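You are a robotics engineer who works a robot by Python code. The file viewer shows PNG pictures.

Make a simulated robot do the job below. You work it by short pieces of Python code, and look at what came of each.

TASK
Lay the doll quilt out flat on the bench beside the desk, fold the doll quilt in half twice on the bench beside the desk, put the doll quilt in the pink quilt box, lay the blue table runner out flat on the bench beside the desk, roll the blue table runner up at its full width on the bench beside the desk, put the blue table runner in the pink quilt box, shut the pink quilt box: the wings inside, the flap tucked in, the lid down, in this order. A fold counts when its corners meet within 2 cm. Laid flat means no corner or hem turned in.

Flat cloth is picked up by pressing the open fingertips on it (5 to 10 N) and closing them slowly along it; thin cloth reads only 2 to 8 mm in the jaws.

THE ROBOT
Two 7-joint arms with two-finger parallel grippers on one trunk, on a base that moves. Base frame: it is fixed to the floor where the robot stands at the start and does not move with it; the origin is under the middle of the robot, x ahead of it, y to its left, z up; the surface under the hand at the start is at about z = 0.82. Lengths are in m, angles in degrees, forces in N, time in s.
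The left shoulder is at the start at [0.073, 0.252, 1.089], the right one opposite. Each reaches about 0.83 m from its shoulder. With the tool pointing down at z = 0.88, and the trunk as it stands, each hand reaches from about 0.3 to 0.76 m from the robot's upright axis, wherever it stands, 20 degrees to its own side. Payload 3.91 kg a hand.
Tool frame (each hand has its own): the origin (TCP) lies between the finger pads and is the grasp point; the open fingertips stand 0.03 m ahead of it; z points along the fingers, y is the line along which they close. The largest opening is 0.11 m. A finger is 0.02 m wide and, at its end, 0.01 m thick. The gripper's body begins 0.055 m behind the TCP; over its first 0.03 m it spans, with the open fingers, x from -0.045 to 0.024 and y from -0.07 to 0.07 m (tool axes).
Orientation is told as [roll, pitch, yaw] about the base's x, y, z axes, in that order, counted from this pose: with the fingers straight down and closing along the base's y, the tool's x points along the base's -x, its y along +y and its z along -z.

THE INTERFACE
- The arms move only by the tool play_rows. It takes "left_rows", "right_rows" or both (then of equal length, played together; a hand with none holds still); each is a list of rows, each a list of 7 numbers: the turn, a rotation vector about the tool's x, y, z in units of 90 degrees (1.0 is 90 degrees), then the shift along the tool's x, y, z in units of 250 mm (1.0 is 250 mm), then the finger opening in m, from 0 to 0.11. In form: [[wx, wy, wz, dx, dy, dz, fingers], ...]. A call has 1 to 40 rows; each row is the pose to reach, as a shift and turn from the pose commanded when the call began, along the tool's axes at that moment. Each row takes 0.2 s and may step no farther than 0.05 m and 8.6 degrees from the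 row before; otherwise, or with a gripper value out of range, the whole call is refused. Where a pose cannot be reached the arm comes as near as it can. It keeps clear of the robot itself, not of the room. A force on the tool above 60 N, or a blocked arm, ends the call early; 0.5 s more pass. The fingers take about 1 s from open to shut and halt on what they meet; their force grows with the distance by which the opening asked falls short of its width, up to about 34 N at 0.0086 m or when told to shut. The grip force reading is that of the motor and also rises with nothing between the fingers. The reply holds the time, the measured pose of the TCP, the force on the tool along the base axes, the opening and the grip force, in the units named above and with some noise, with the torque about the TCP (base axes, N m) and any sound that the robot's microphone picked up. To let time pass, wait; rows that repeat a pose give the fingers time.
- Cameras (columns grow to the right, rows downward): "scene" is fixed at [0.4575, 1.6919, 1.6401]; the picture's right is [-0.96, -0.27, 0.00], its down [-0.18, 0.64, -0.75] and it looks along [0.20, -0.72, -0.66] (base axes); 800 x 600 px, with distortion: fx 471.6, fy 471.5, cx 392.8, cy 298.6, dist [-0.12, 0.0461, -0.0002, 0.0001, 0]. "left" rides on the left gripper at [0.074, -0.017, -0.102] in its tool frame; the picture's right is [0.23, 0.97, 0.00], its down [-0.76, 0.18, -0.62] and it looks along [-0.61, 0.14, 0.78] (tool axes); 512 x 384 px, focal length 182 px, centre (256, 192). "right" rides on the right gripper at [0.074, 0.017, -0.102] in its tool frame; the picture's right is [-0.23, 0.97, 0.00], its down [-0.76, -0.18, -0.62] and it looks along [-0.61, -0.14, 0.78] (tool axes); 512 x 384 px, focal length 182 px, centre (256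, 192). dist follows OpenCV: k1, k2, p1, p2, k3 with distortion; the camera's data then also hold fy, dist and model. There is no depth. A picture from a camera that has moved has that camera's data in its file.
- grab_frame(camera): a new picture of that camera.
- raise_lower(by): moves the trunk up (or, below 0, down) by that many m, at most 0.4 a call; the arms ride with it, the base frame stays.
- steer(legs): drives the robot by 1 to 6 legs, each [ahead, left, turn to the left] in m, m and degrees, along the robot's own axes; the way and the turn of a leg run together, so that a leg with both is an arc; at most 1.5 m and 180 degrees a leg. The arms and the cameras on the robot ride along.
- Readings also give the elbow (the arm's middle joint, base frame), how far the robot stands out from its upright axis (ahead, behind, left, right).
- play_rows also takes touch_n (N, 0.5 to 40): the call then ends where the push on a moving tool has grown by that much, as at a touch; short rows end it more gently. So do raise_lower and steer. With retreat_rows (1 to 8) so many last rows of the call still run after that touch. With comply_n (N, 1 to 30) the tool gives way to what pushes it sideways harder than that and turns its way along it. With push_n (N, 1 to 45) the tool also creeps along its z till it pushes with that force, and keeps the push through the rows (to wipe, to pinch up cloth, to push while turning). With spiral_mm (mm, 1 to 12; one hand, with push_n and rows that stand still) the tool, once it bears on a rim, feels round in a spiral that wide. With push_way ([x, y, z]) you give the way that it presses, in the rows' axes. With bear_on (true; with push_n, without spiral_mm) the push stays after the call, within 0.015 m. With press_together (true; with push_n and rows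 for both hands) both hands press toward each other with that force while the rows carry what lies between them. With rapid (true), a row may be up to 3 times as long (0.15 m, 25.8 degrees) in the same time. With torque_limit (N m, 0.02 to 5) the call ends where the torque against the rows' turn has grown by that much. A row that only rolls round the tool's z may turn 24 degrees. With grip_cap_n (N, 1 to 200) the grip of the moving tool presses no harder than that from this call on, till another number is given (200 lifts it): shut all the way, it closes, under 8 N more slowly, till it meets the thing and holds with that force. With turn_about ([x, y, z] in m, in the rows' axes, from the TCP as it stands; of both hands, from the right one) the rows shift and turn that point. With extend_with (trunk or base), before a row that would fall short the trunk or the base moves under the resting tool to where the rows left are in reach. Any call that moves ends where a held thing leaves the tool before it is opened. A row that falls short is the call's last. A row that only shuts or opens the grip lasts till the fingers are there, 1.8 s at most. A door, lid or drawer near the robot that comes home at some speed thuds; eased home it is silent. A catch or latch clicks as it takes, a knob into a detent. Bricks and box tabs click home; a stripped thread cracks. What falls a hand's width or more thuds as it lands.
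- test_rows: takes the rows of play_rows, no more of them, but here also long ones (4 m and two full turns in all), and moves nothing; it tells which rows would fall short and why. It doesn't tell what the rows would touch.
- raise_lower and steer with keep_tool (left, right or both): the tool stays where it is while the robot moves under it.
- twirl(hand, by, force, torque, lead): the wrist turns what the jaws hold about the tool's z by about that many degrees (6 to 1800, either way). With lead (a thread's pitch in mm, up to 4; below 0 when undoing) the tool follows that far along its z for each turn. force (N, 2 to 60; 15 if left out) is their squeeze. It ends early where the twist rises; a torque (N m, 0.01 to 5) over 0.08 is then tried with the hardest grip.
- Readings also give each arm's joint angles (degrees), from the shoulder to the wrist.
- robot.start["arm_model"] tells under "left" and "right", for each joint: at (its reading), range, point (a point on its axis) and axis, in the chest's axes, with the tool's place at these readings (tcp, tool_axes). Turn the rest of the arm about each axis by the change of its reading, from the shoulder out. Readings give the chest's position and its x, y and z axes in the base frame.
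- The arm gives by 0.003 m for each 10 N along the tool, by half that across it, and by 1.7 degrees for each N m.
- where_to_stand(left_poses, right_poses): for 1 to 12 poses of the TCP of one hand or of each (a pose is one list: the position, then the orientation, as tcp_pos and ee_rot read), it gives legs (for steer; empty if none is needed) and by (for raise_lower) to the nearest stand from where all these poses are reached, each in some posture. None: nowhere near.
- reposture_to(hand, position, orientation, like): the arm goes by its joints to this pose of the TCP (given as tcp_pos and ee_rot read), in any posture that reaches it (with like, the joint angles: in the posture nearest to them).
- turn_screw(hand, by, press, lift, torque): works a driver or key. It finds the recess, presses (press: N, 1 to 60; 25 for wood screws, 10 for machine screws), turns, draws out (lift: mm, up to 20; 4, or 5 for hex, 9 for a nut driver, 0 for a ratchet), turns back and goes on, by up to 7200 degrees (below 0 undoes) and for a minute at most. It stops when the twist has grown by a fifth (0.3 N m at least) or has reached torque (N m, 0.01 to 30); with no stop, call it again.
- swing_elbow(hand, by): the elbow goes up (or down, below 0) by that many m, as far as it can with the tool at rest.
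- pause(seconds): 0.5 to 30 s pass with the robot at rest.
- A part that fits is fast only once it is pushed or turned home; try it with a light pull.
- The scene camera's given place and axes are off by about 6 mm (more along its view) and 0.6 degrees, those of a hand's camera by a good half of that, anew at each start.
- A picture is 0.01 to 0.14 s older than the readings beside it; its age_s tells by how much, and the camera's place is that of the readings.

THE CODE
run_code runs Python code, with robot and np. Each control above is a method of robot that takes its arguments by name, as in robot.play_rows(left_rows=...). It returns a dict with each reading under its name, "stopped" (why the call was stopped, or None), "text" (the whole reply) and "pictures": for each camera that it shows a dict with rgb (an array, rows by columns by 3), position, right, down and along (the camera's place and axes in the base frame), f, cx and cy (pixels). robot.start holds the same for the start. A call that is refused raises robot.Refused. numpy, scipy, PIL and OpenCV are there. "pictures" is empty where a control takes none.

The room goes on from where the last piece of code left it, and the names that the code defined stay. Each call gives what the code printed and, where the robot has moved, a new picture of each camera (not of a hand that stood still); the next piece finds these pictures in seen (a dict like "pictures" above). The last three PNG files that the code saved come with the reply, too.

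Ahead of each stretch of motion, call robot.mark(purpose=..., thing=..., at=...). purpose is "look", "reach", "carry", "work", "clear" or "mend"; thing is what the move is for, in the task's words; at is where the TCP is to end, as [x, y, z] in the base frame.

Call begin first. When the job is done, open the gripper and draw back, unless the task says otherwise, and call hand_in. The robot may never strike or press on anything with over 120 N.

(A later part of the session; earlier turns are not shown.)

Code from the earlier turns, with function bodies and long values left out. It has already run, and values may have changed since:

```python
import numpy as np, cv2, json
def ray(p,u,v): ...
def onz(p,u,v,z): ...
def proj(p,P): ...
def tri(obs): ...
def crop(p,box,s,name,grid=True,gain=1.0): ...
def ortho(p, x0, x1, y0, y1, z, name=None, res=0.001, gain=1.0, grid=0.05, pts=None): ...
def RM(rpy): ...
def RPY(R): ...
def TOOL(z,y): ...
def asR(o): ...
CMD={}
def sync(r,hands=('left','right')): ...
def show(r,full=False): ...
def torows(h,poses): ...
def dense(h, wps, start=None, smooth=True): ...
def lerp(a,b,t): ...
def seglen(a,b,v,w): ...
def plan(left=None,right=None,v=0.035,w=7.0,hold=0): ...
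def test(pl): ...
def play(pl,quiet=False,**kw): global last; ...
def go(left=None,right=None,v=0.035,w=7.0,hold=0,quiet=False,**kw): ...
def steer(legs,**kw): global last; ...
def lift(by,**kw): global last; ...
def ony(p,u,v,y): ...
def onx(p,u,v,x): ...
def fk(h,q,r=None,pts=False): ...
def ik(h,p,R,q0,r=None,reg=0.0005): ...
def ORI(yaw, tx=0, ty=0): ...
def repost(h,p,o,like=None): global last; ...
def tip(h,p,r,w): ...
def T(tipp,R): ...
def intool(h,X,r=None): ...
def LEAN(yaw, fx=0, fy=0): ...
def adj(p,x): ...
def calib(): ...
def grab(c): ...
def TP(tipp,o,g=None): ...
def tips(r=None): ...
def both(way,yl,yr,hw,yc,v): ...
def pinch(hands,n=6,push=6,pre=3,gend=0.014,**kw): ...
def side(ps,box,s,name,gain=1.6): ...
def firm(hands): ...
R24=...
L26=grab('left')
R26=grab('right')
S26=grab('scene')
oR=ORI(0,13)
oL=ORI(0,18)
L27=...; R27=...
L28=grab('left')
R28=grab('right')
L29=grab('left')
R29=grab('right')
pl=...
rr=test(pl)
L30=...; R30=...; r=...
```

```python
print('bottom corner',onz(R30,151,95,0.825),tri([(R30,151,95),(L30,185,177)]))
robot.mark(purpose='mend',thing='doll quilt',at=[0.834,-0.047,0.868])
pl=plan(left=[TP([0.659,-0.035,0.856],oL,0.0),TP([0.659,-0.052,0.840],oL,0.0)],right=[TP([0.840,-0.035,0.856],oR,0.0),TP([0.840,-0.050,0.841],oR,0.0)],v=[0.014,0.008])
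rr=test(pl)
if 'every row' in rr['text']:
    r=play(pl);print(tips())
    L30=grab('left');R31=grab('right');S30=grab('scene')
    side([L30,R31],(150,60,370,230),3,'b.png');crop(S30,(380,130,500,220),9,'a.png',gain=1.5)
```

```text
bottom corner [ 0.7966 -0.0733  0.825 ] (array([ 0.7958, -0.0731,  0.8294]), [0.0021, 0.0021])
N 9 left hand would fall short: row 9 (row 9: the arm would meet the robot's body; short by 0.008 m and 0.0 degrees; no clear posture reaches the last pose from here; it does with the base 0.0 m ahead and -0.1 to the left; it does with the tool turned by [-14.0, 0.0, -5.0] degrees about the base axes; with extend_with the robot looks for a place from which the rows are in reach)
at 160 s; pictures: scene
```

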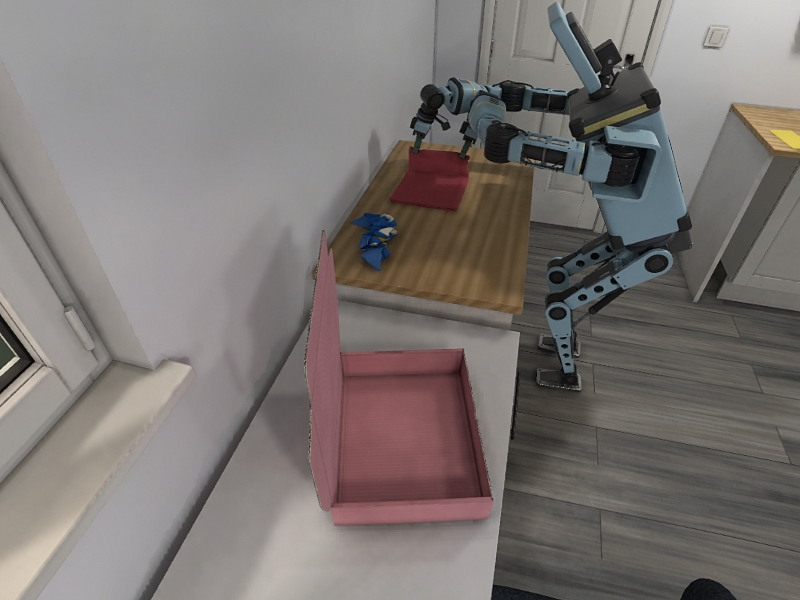

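```python
oLb=LEAN(0,18,-6)
pl=plan(left=[TP([0.659,-0.035,0.856],oLb,0.0),TP([0.659,-0.052,0.840],oLb,0.0)],right=[TP([0.840,-0.035,0.858],oR,0.0),TP([0.840,-0.046,0.848],oR,0.0)],v=[0.014,0.008])
rr=test(pl)
if 'every row' in rr['text']:
    r=play(pl);print(tips())
    L30=grab('left');R31=grab('right');S30=grab('scene')
    side([L30,R31],(150,60,370,230),3,'b.png');crop(S30,(380,130,500,220),9,'a.png',gain=1.5)
```

```text
N 8 every row is in reach
t 162.4 stopped: None
  left [0.6499, -0.0493, 0.8636] [-6.0, -17.6, 0.6] F [0.5, -0.3, 1.0] w 0.0051 gf 31.3 q [114.0, -12.6, -89.4, 65.0, 67.2, -79.7, 78.9]
  right [0.8328, -0.0479, 0.872] [0.0, -13.0, 0.2] F [-0.2, 0.2, 0.2] w 0.0043 gf 28.1 q [115.6, 12.9, -84.3, 44.7, 76.4, -78.7, 32.0]
  | left joints allow a turn about the tool's z of: [200.0, -100.0]
  | right joints allow a turn about the tool's z of: [140.0, -200.0]
  | stops so far: 1
{'left': array([ 0.659 , -0.0523,  0.8352]), 'right': array([ 0.8395, -0.0479,  0.8428])}
at 162 s; pictures: scene, right, left, b.png, a.png
```

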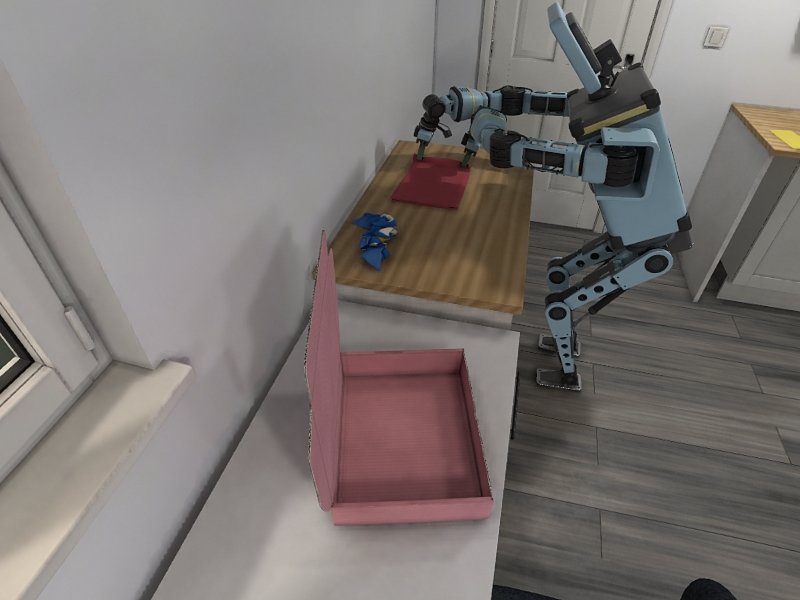

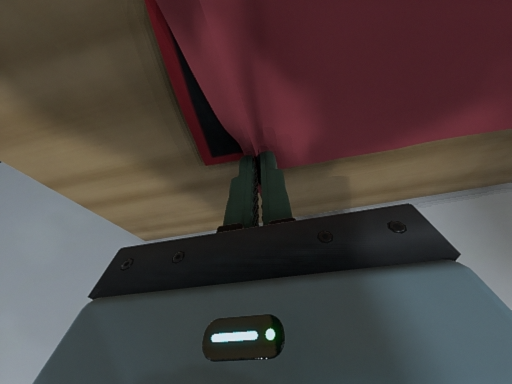

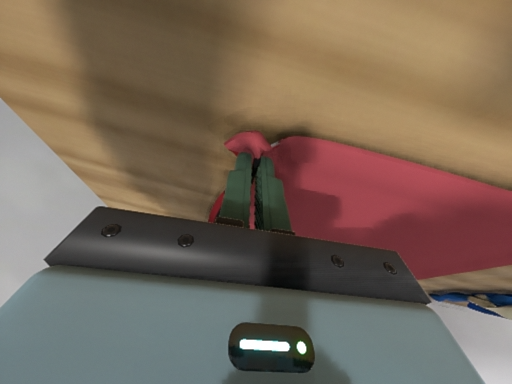

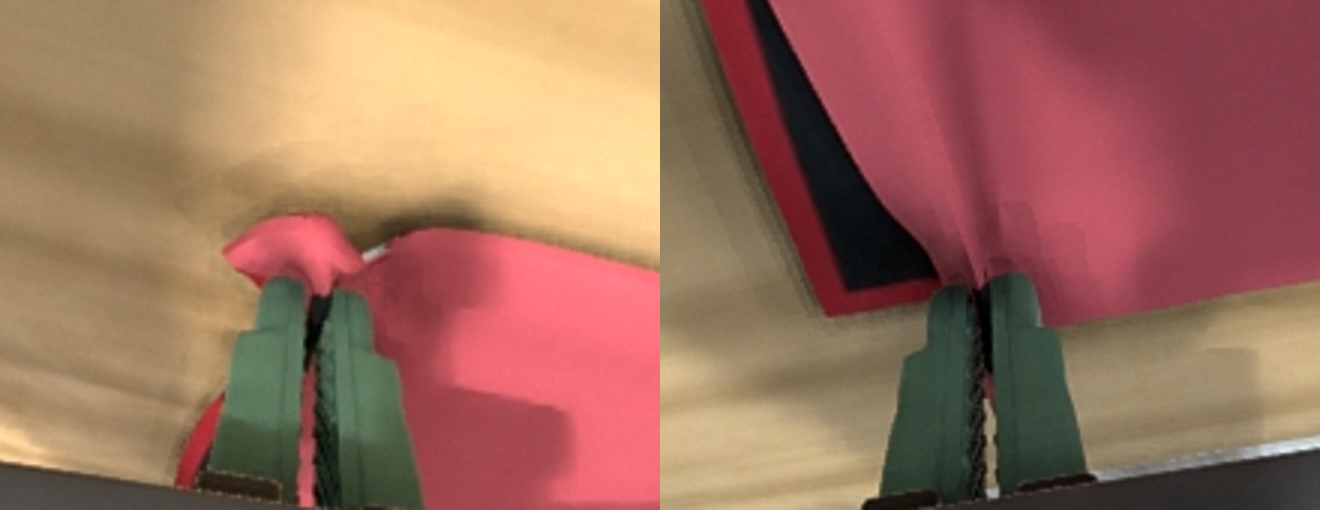

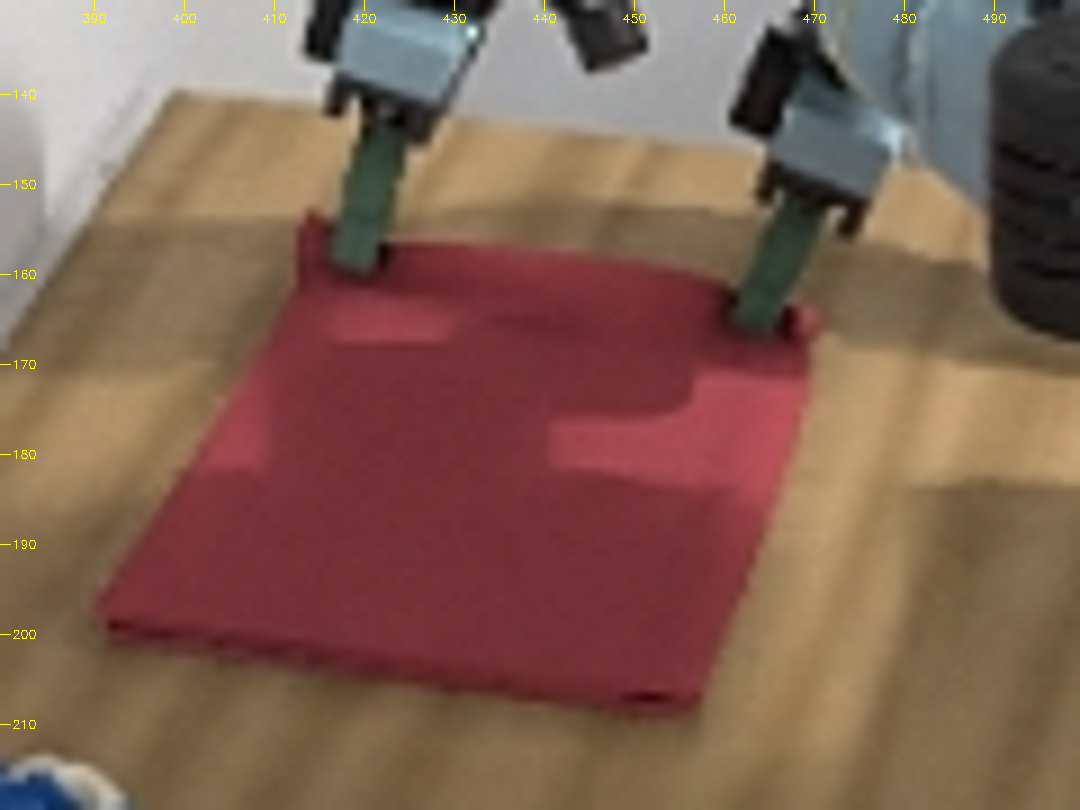

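```python
ortho(R31,0.72,0.90,-0.12,0.10,0.825,'a.png',res=0.00025,gain=1.6,grid=0.02)
ortho(S30,0.58,0.92,-0.12,0.32,0.828,'b.png',res=0.0005,gain=1.6,grid=0.02)
print(onz(R31,205,165,0.825),onz(R31,146,0,0.825),onz(R31,238,159,0.825))
print([ (uv,onz(R31,*uv,0.831)) for uv in((275,169),(330,161),(400,147),(505,130))])
```

```text
[ 0.8439 -0.0986  0.825 ] [ 0.7376 -0.08    0.825 ] [ 0.8449 -0.0663  0.825 ]
[((275, 169), array([ 0.8609, -0.0345,  0.831 ])), ((330, 161), array([0.8642, 0.0165, 0.831 ])), ((400, 147), array([0.8635, 0.076 , 0.831 ])), ((505, 130), array([0.8671, 0.1578, 0.831 ]))]
at 162 s; pictures: a.png, b.png
```

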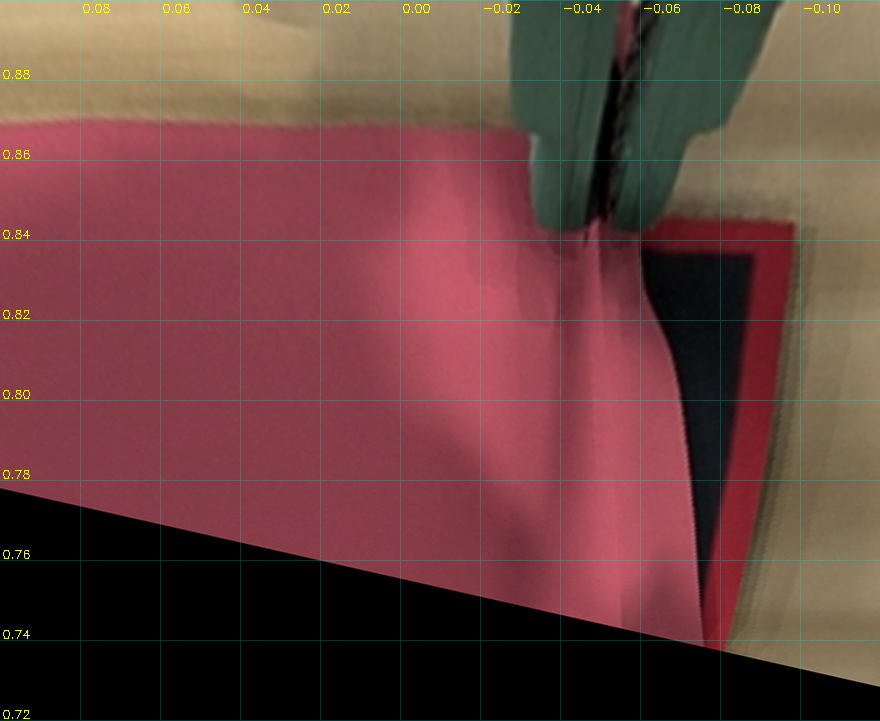

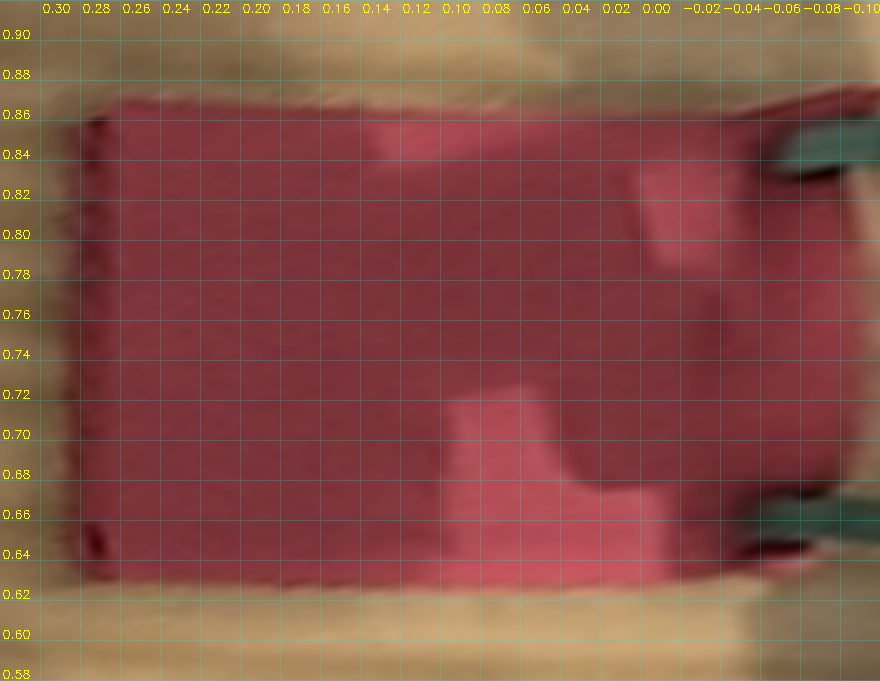

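```python
oRt=LEAN(0,13,5)
r=go(right=[TP([0.828,-0.046,0.843],oRt,0.0),TP([0.828,-0.055,0.841],oRt,0.022),TP([0.828,-0.0655,0.840],oRt,0.044),TP([0.828,-0.0655,0.835],oRt,0.044)],v=0.006);print(tips())
R32=grab('right');crop(R32,(170,80,350,230),6,'a.png',gain=1.7)
```

```text
t 164.4 stopped: None
  left [0.6502, -0.0494, 0.8641] [-6.0, -17.5, 0.5] F [0.7, 0.4, 0.0] w 0.0051 gf 32.1 q [114.0, -12.6, -89.3, 64.8, 67.3, -79.8, 78.8]
  right [0.821, -0.0691, 0.8596] [5.0, -12.9, -0.5] F [0.2, 0.2, 0.6] w 0.0443 gf 0.2 q [112.7, 20.0, -81.4, 52.8, 77.8, -76.6, 32.5]
  | right joints allow a turn about the tool's z of: [140.0, -200.0]
  | stops so far: 1
{'left': array([ 0.6592, -0.0525,  0.8356]), 'right': array([ 0.8277, -0.0665,  0.8305])}
at 164 s; pictures: scene, right, a.png
```

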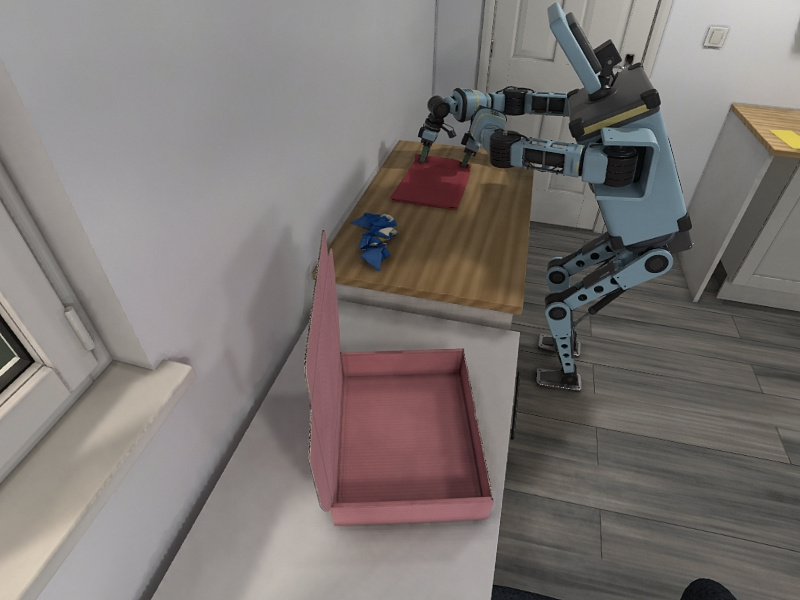

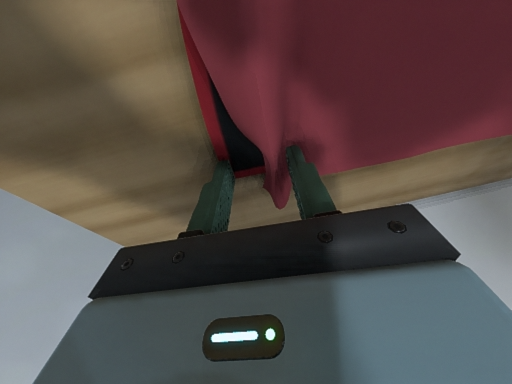

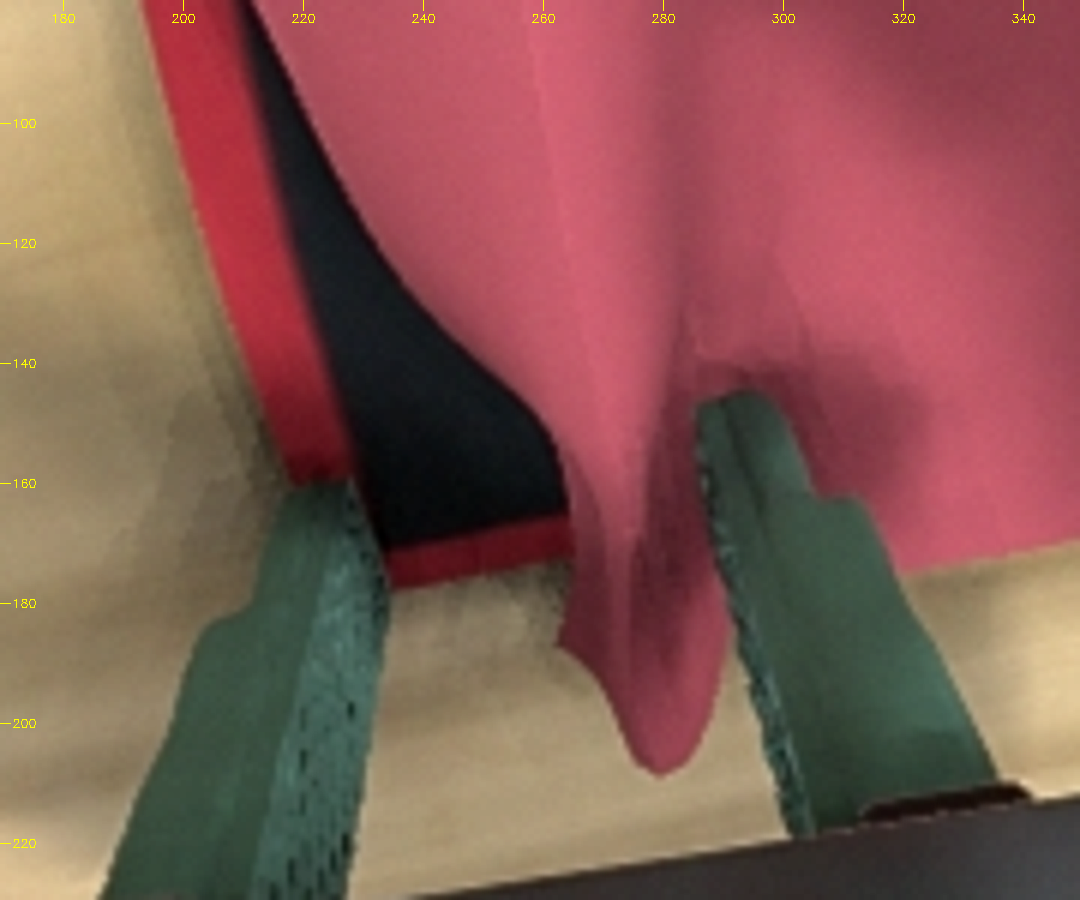

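```python
p,R,g=CMD['right']
seq=[(p,R,g)]*3
for w in (0.038,0.032,0.026,0.020,0.014):
    d=(g-w)/2; seq.append((p+[0,d,-d*np.sin(np.radians(5))],R,w))
d=(g-0.006)/2;seq+=[(p+[0,d,-0.0013],R,0.0)]*2
r=play({'right':seq},push_n=7,grip_cap_n=30);print(tips(),r['right_moment'])
R33=grab('right');crop(R33,(170,80,350,230),6,'a.png',gain=1.7)
```

```text
t 166.7 stopped: None
  left [0.651, -0.0493, 0.8645] [-6.0, -17.5, 0.5] F [1.0, 1.3, 1.0] w 0.0051 gf 31.3 q [114.0, -12.6, -89.3, 64.8, 67.3, -79.7, 78.8]
  right [0.8224, -0.0503, 0.8562] [4.7, -12.9, -0.4] F [0.1, -2.2, 8.2] w 0.005 gf 24.8 q [112.5, 17.0, -81.3, 50.4, 76.9, -76.5, 33.0]
  | right joints allow a turn about the tool's z of: [140.0, -200.0]
  | stops so far: 1
{'left': array([ 0.66  , -0.0524,  0.836 ]), 'right': array([ 0.8291, -0.0479,  0.8271])} [-0.07, 0.08, 0.01]
at 167 s; pictures: scene, right, a.png
```

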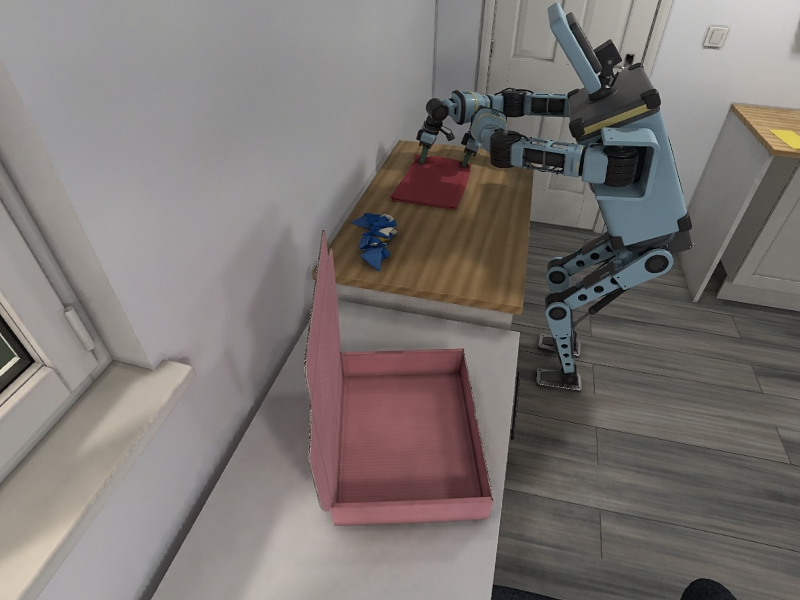

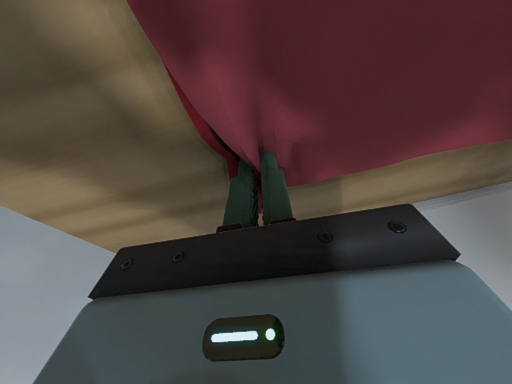

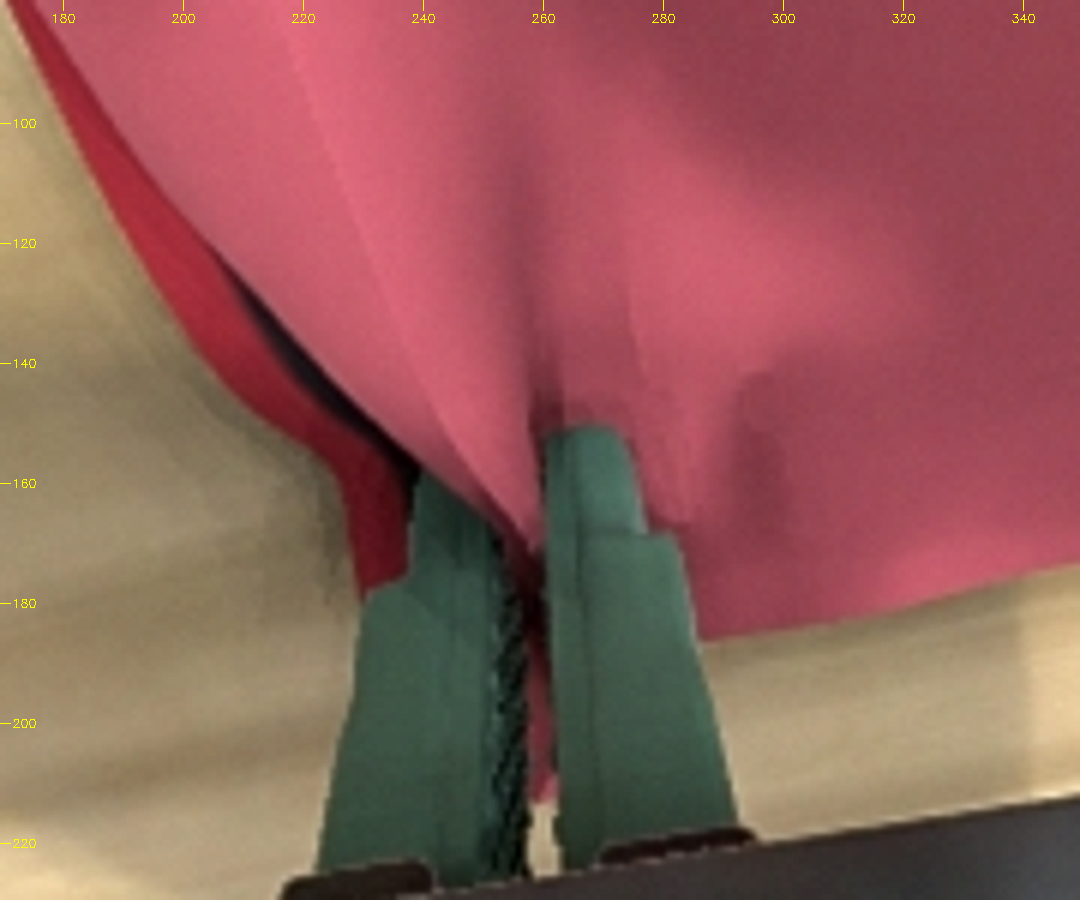

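```python
robot.mark(purpose='work',thing='doll quilt',at=[0.83,0.22,0.875])
pl=plan(left=[TP([0.660,-0.048,0.844],oLb,0.0),TP([0.660,-0.01,0.89],oL,0.0)],right=[TP([0.831,-0.045,0.840],oRt,0.0),TP([0.836,-0.008,0.89],ORI(0,14),0.0)],v=[0.005,0.012])
rr=test(pl)
if 'every row' in rr['text']:
    r=play(pl);print(tips())
    L34=grab('left');R34=grab('right');S34=grab('scene')
    side([L34,R34],(150,60,370,230),3,'b.png');crop(S34,(380,130,500,220),9,'a.png',gain=1.5)
```

```text
N 9 every row is in reach
t 168.9 stopped: None
  left [0.6537, -0.0099, 0.9133] [0.4, -17.5, -0.2] F [0.5, 0.7, -1.7] w 0.005 gf 31.2 q [119.2, -9.1, -87.0, 69.7, 70.3, -89.4, 78.3]
  right [0.8287, -0.0093, 0.9142] [0.5, -14.0, -0.4] F [-0.4, 0.5, 0.4] w 0.005 gf 34.6 q [118.3, 9.5, -81.2, 45.5, 74.7, -82.8, 36.0]
  | left joints allow a turn about the tool's z of: [180.0, -100.0]
  | right joints allow a turn about the tool's z of: [140.0, -200.0]
  | stops so far: 1
{'left': array([ 0.6627, -0.0097,  0.8847]), 'right': array([ 0.836 , -0.0091,  0.8851])}
at 169 s; pictures: scene, right, left, b.png, a.png
```

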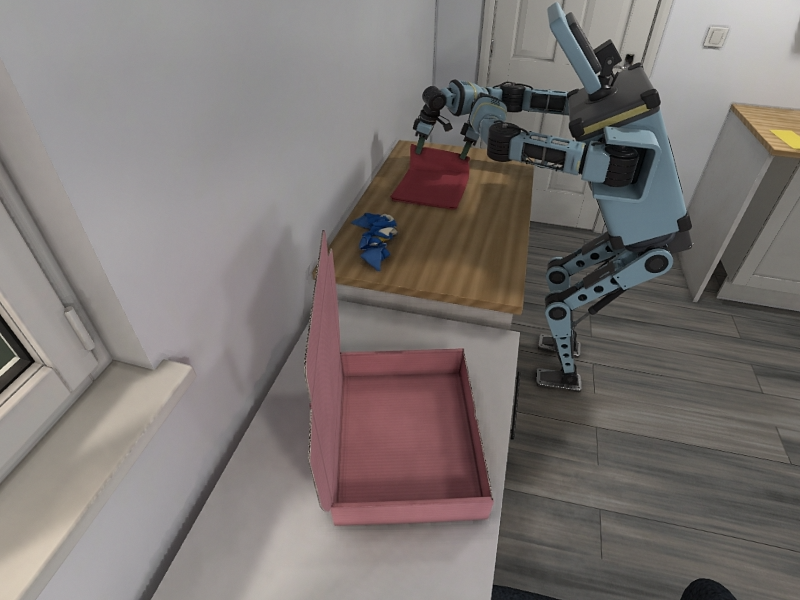

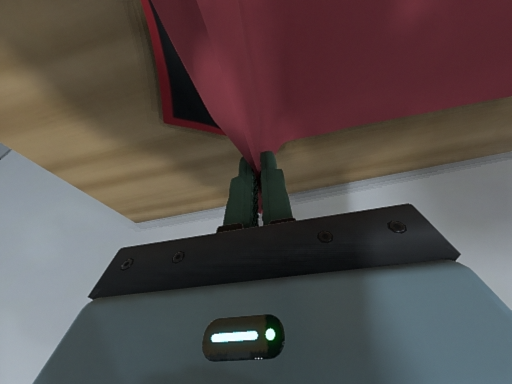

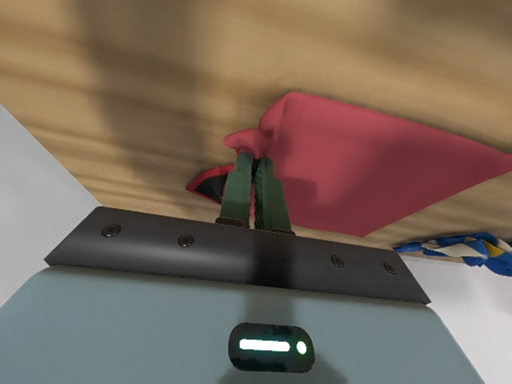

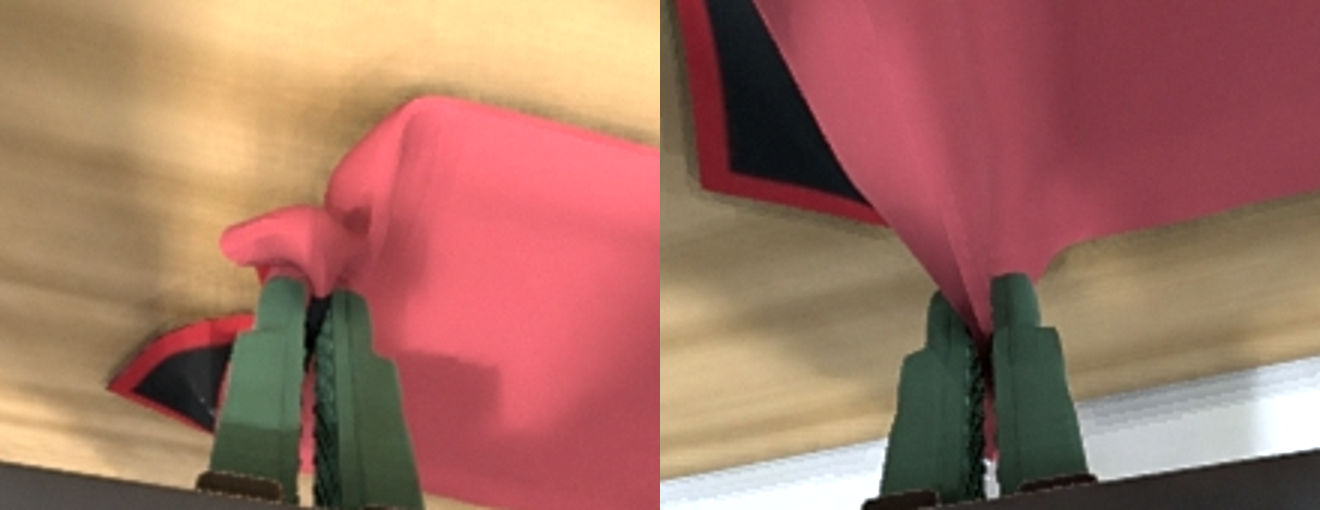

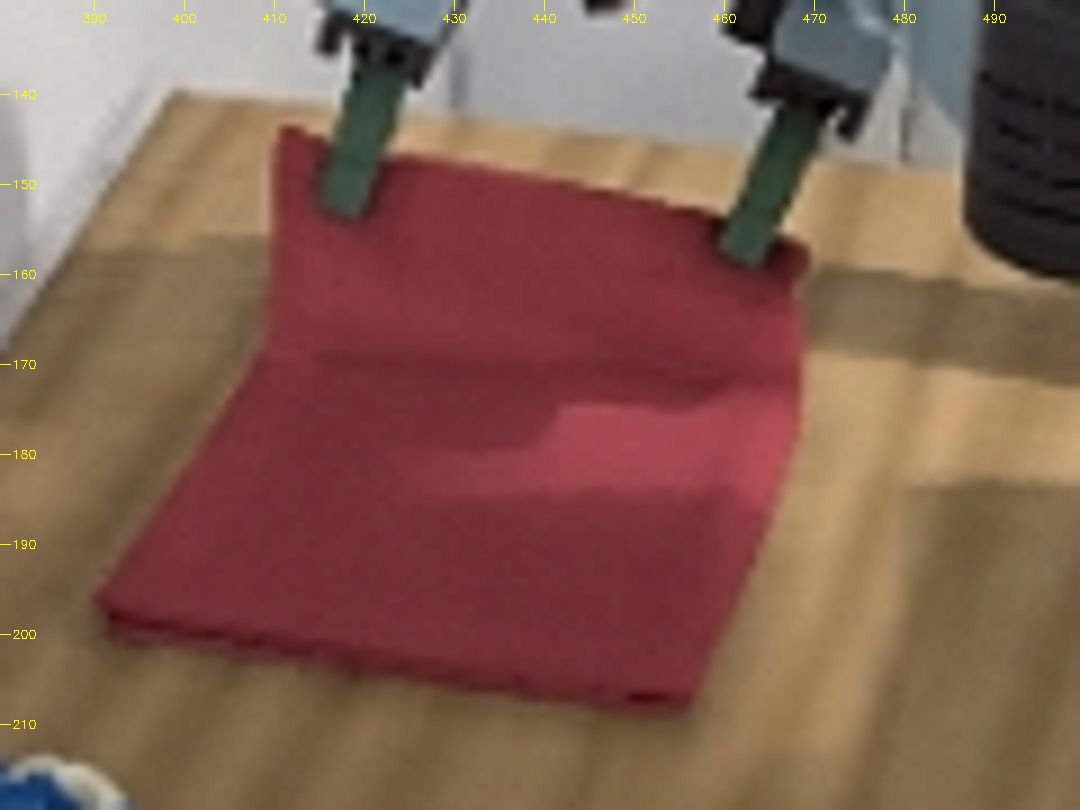

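```python
r=go(left=[TP([0.661,0.015,0.918],oL,0.0)],right=[TP([0.836,0.015,0.918],ORI(0,16),0.0)],v=0.014,quiet=True)
if not r['stopped']:
    r=steer([[0,0.16,0]]);print(tips())
    L35=grab('left');R35=grab('right');S35=grab('scene')
    crop(S35,(380,130,500,220),9,'a.png',gain=1.5)
```

```text
t 171.9 stopped: None
  left [0.6533, 0.1743, 0.9413] [0.1, -17.6, -0.1] F [0.9, -0.2, 0.2] w 0.005 gf 31.1 q [122.2, -4.5, -85.6, 75.0, 73.1, -91.3, 78.6]
  right [0.8274, 0.1768, 0.9437] [0.1, -16.0, -0.1] F [-0.1, -0.6, 0.3] w 0.005 gf 34.4 q [120.8, 7.1, -80.6, 45.6, 73.8, -84.1, 38.1]
  | stops so far: 1
[0.1058, 0.2755, 0.0] [0.745, 0.306, 0.312, 0.337]
{'left': array([0.6624, 0.1743, 0.9127]), 'right': array([0.8357, 0.1768, 0.9149])}
at 173 s; pictures: scene, right, left, a.png
```

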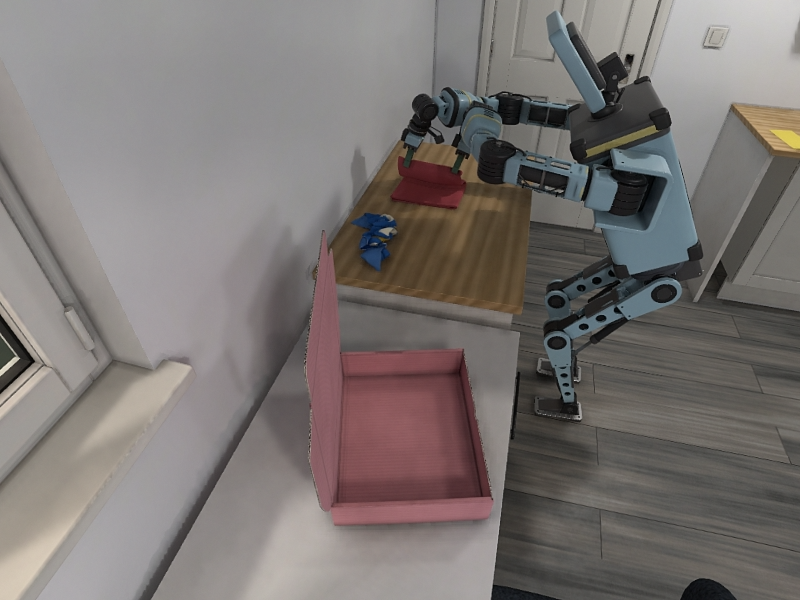

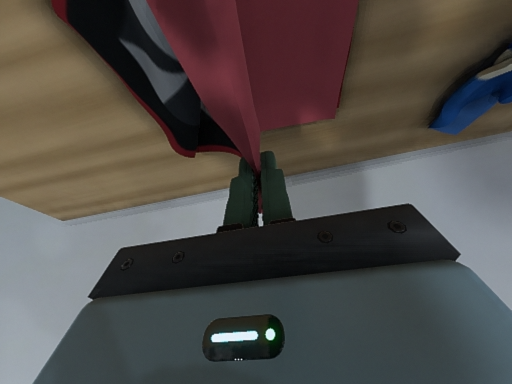

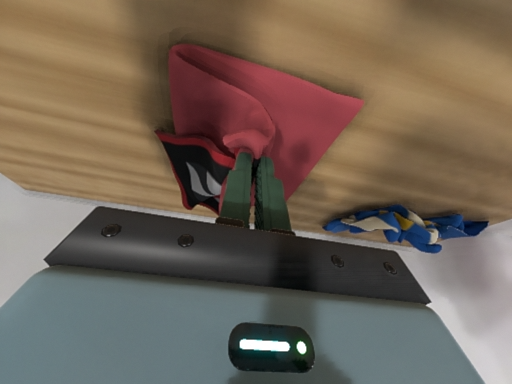

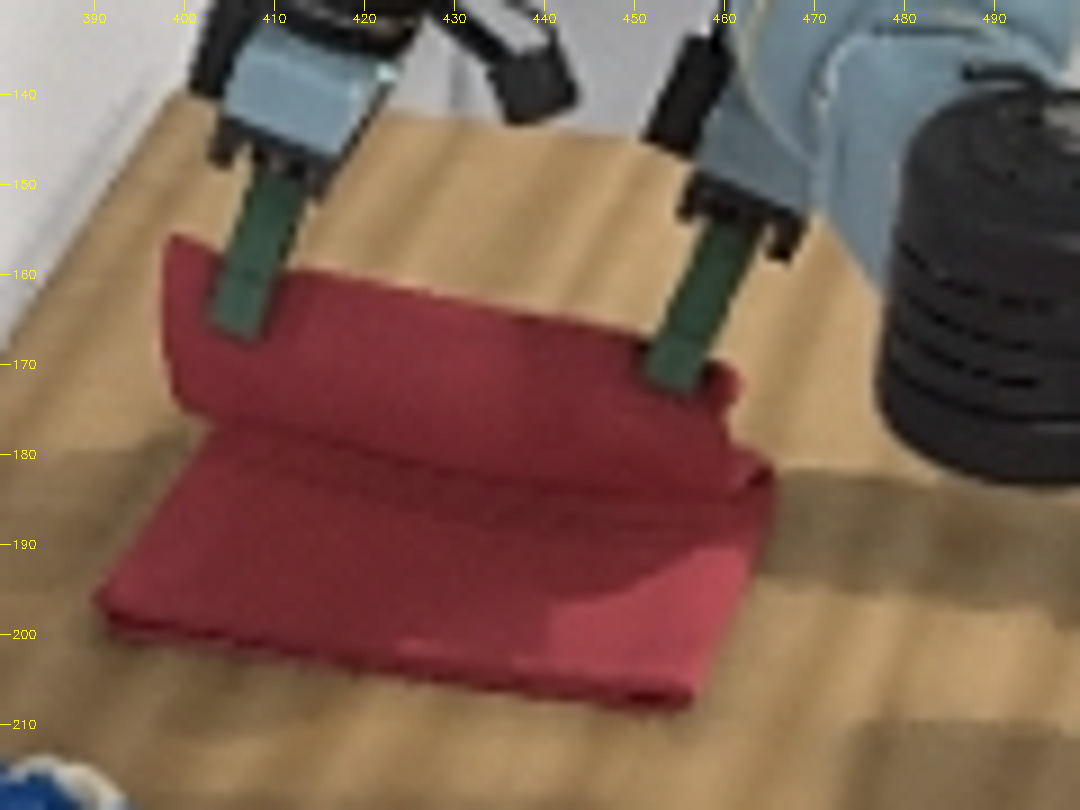

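```python
crop(R35,(300,70,370,135),12,'a.png',gain=1.8)
print('far top',tri([(R35,335,118.5),(S35,390,196)]),onz(R35,335,118.5,0.832),'far bottom',onz(R35,340,108,0.825))
print('near',tri([(L35,363,100),(S35,456.3,206.5)]),onz(L35,363,100,0.832),'crease',onz(L35,169,50,0.833))
print('K',tri([(L35,156,132),(R35,54,10)]))
a=ortho(R35,0.70,0.92,0.0,0.32,0.831,'b.png',res=0.0004,gain=1.6,grid=0.02)
a=ortho(L35,0.58,0.88,0.0,0.32,0.831,'c.png',res=0.0004,gain=1.4,grid=0.02)
```

```text
far top (array([0.8679, 0.2686, 0.8373]), [0.0006, 0.0006]) [0.8727 0.2708 0.832 ] far bottom [0.8651 0.2777 0.825 ]
near (array([0.6309, 0.2722, 0.8319]), [0.0018, 0.0018]) [0.6288 0.2719 0.832 ] crease [0.6311 0.086  0.833 ]
K (array([0.7283, 0.055 , 0.8303]), [0.0023, 0.0023])
at 173 s; pictures: a.png, b.png, c.png
```

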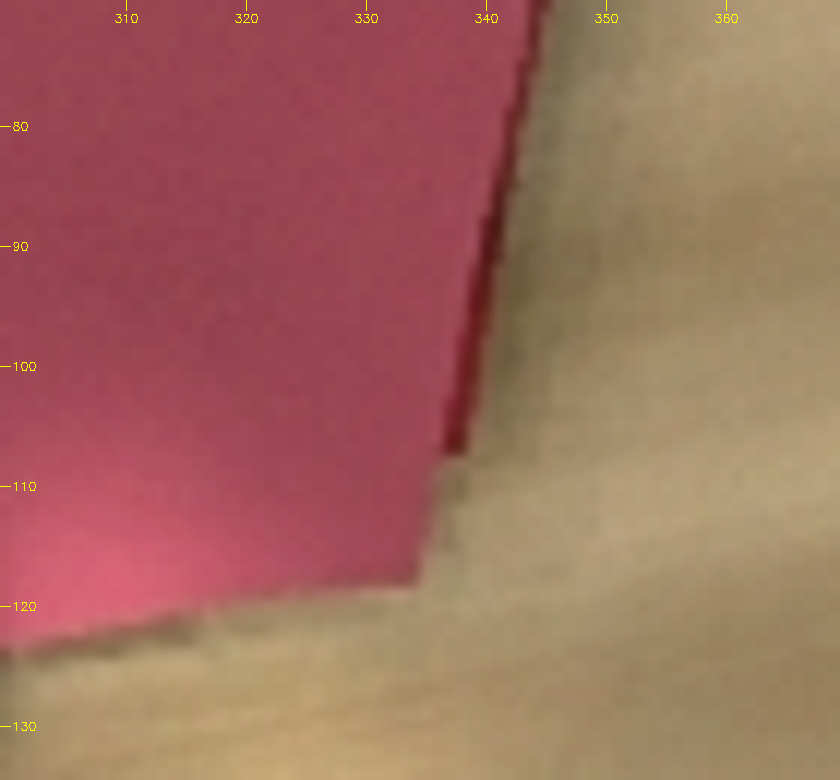

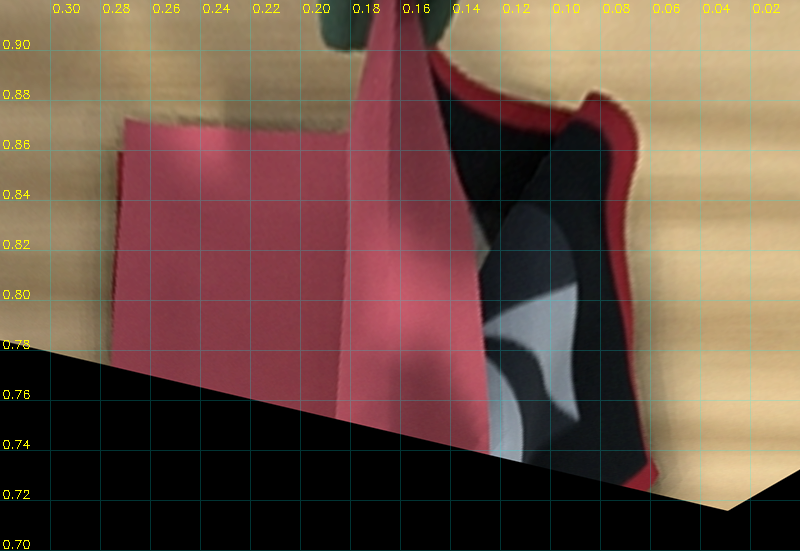

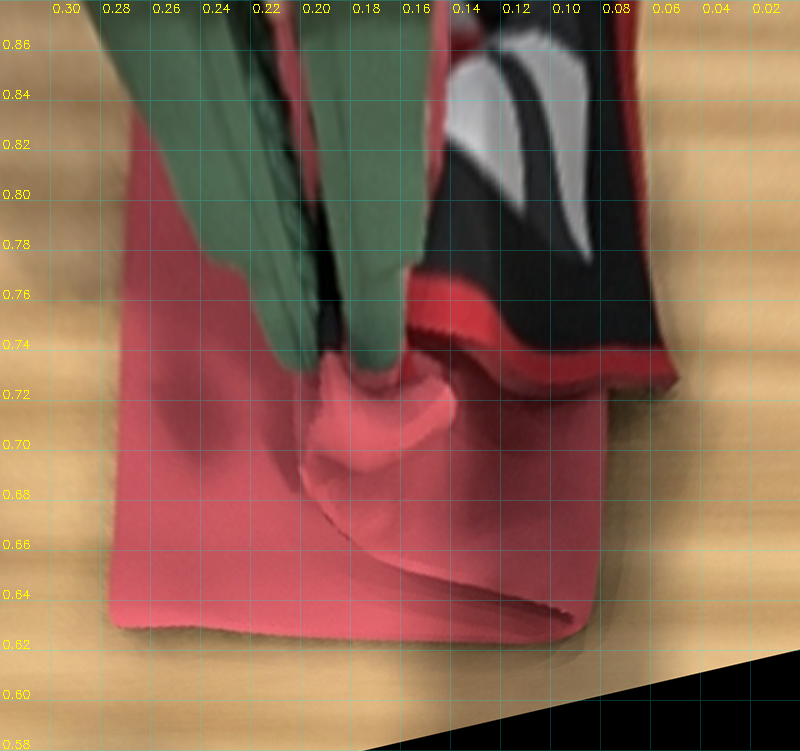

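```python
oR=ORI(0,17);oL=ORI(0,18)
pl=plan(left=[TP([0.664,0.205,0.875],oL,0.0),TP([0.664,0.216,0.855],oL,0.0)],right=[TP([0.838,0.197,0.875],oR,0.0),TP([0.838,0.205,0.853],oR,0.0)],v=[0.012,0.008])
rr=test(pl)
if 'every row' in rr['text']:
    r=play(pl);print(tips())
    L36=grab('left');R36=grab('right');S36=grab('scene')
    crop(S36,(380,140,480,220),11,'a.png',gain=1.5)
    a=ortho(R36,0.70,0.92,0.0,0.32,0.833,'b.png',res=0.0004,gain=1.6,grid=0.02)
    a=ortho(L36,0.58,0.88,0.0,0.32,0.833,'c.png',res=0.0004,gain=1.4,grid=0.02)
```

```text
N 8 every row is in reach
t 175.2 stopped: None
  left [0.6553, 0.2158, 0.8846] [0.2, -18.3, -0.1] F [1.4, -0.4, 0.0] w 0.0051 gf 30.7 q [116.6, 3.1, -88.8, 83.6, 67.9, -87.7, 80.6]
  right [0.8286, 0.2036, 0.8815] [0.3, -16.9, 0.0] F [-1.0, 0.3, -0.1] w 0.005 gf 33.8 q [115.3, 2.8, -81.5, 42.0, 69.8, -78.2, 39.6]
  | left joints allow a turn about the tool's z of: [190.0, -80.0]
  | right joints allow a turn about the tool's z of: [130.0, -210.0]
  | stops so far: 1
{'left': array([0.6647, 0.2159, 0.8561]), 'right': array([0.8373, 0.2038, 0.8528])}
at 175 s; pictures: scene, right, left, a.png, b.png, c.png
```

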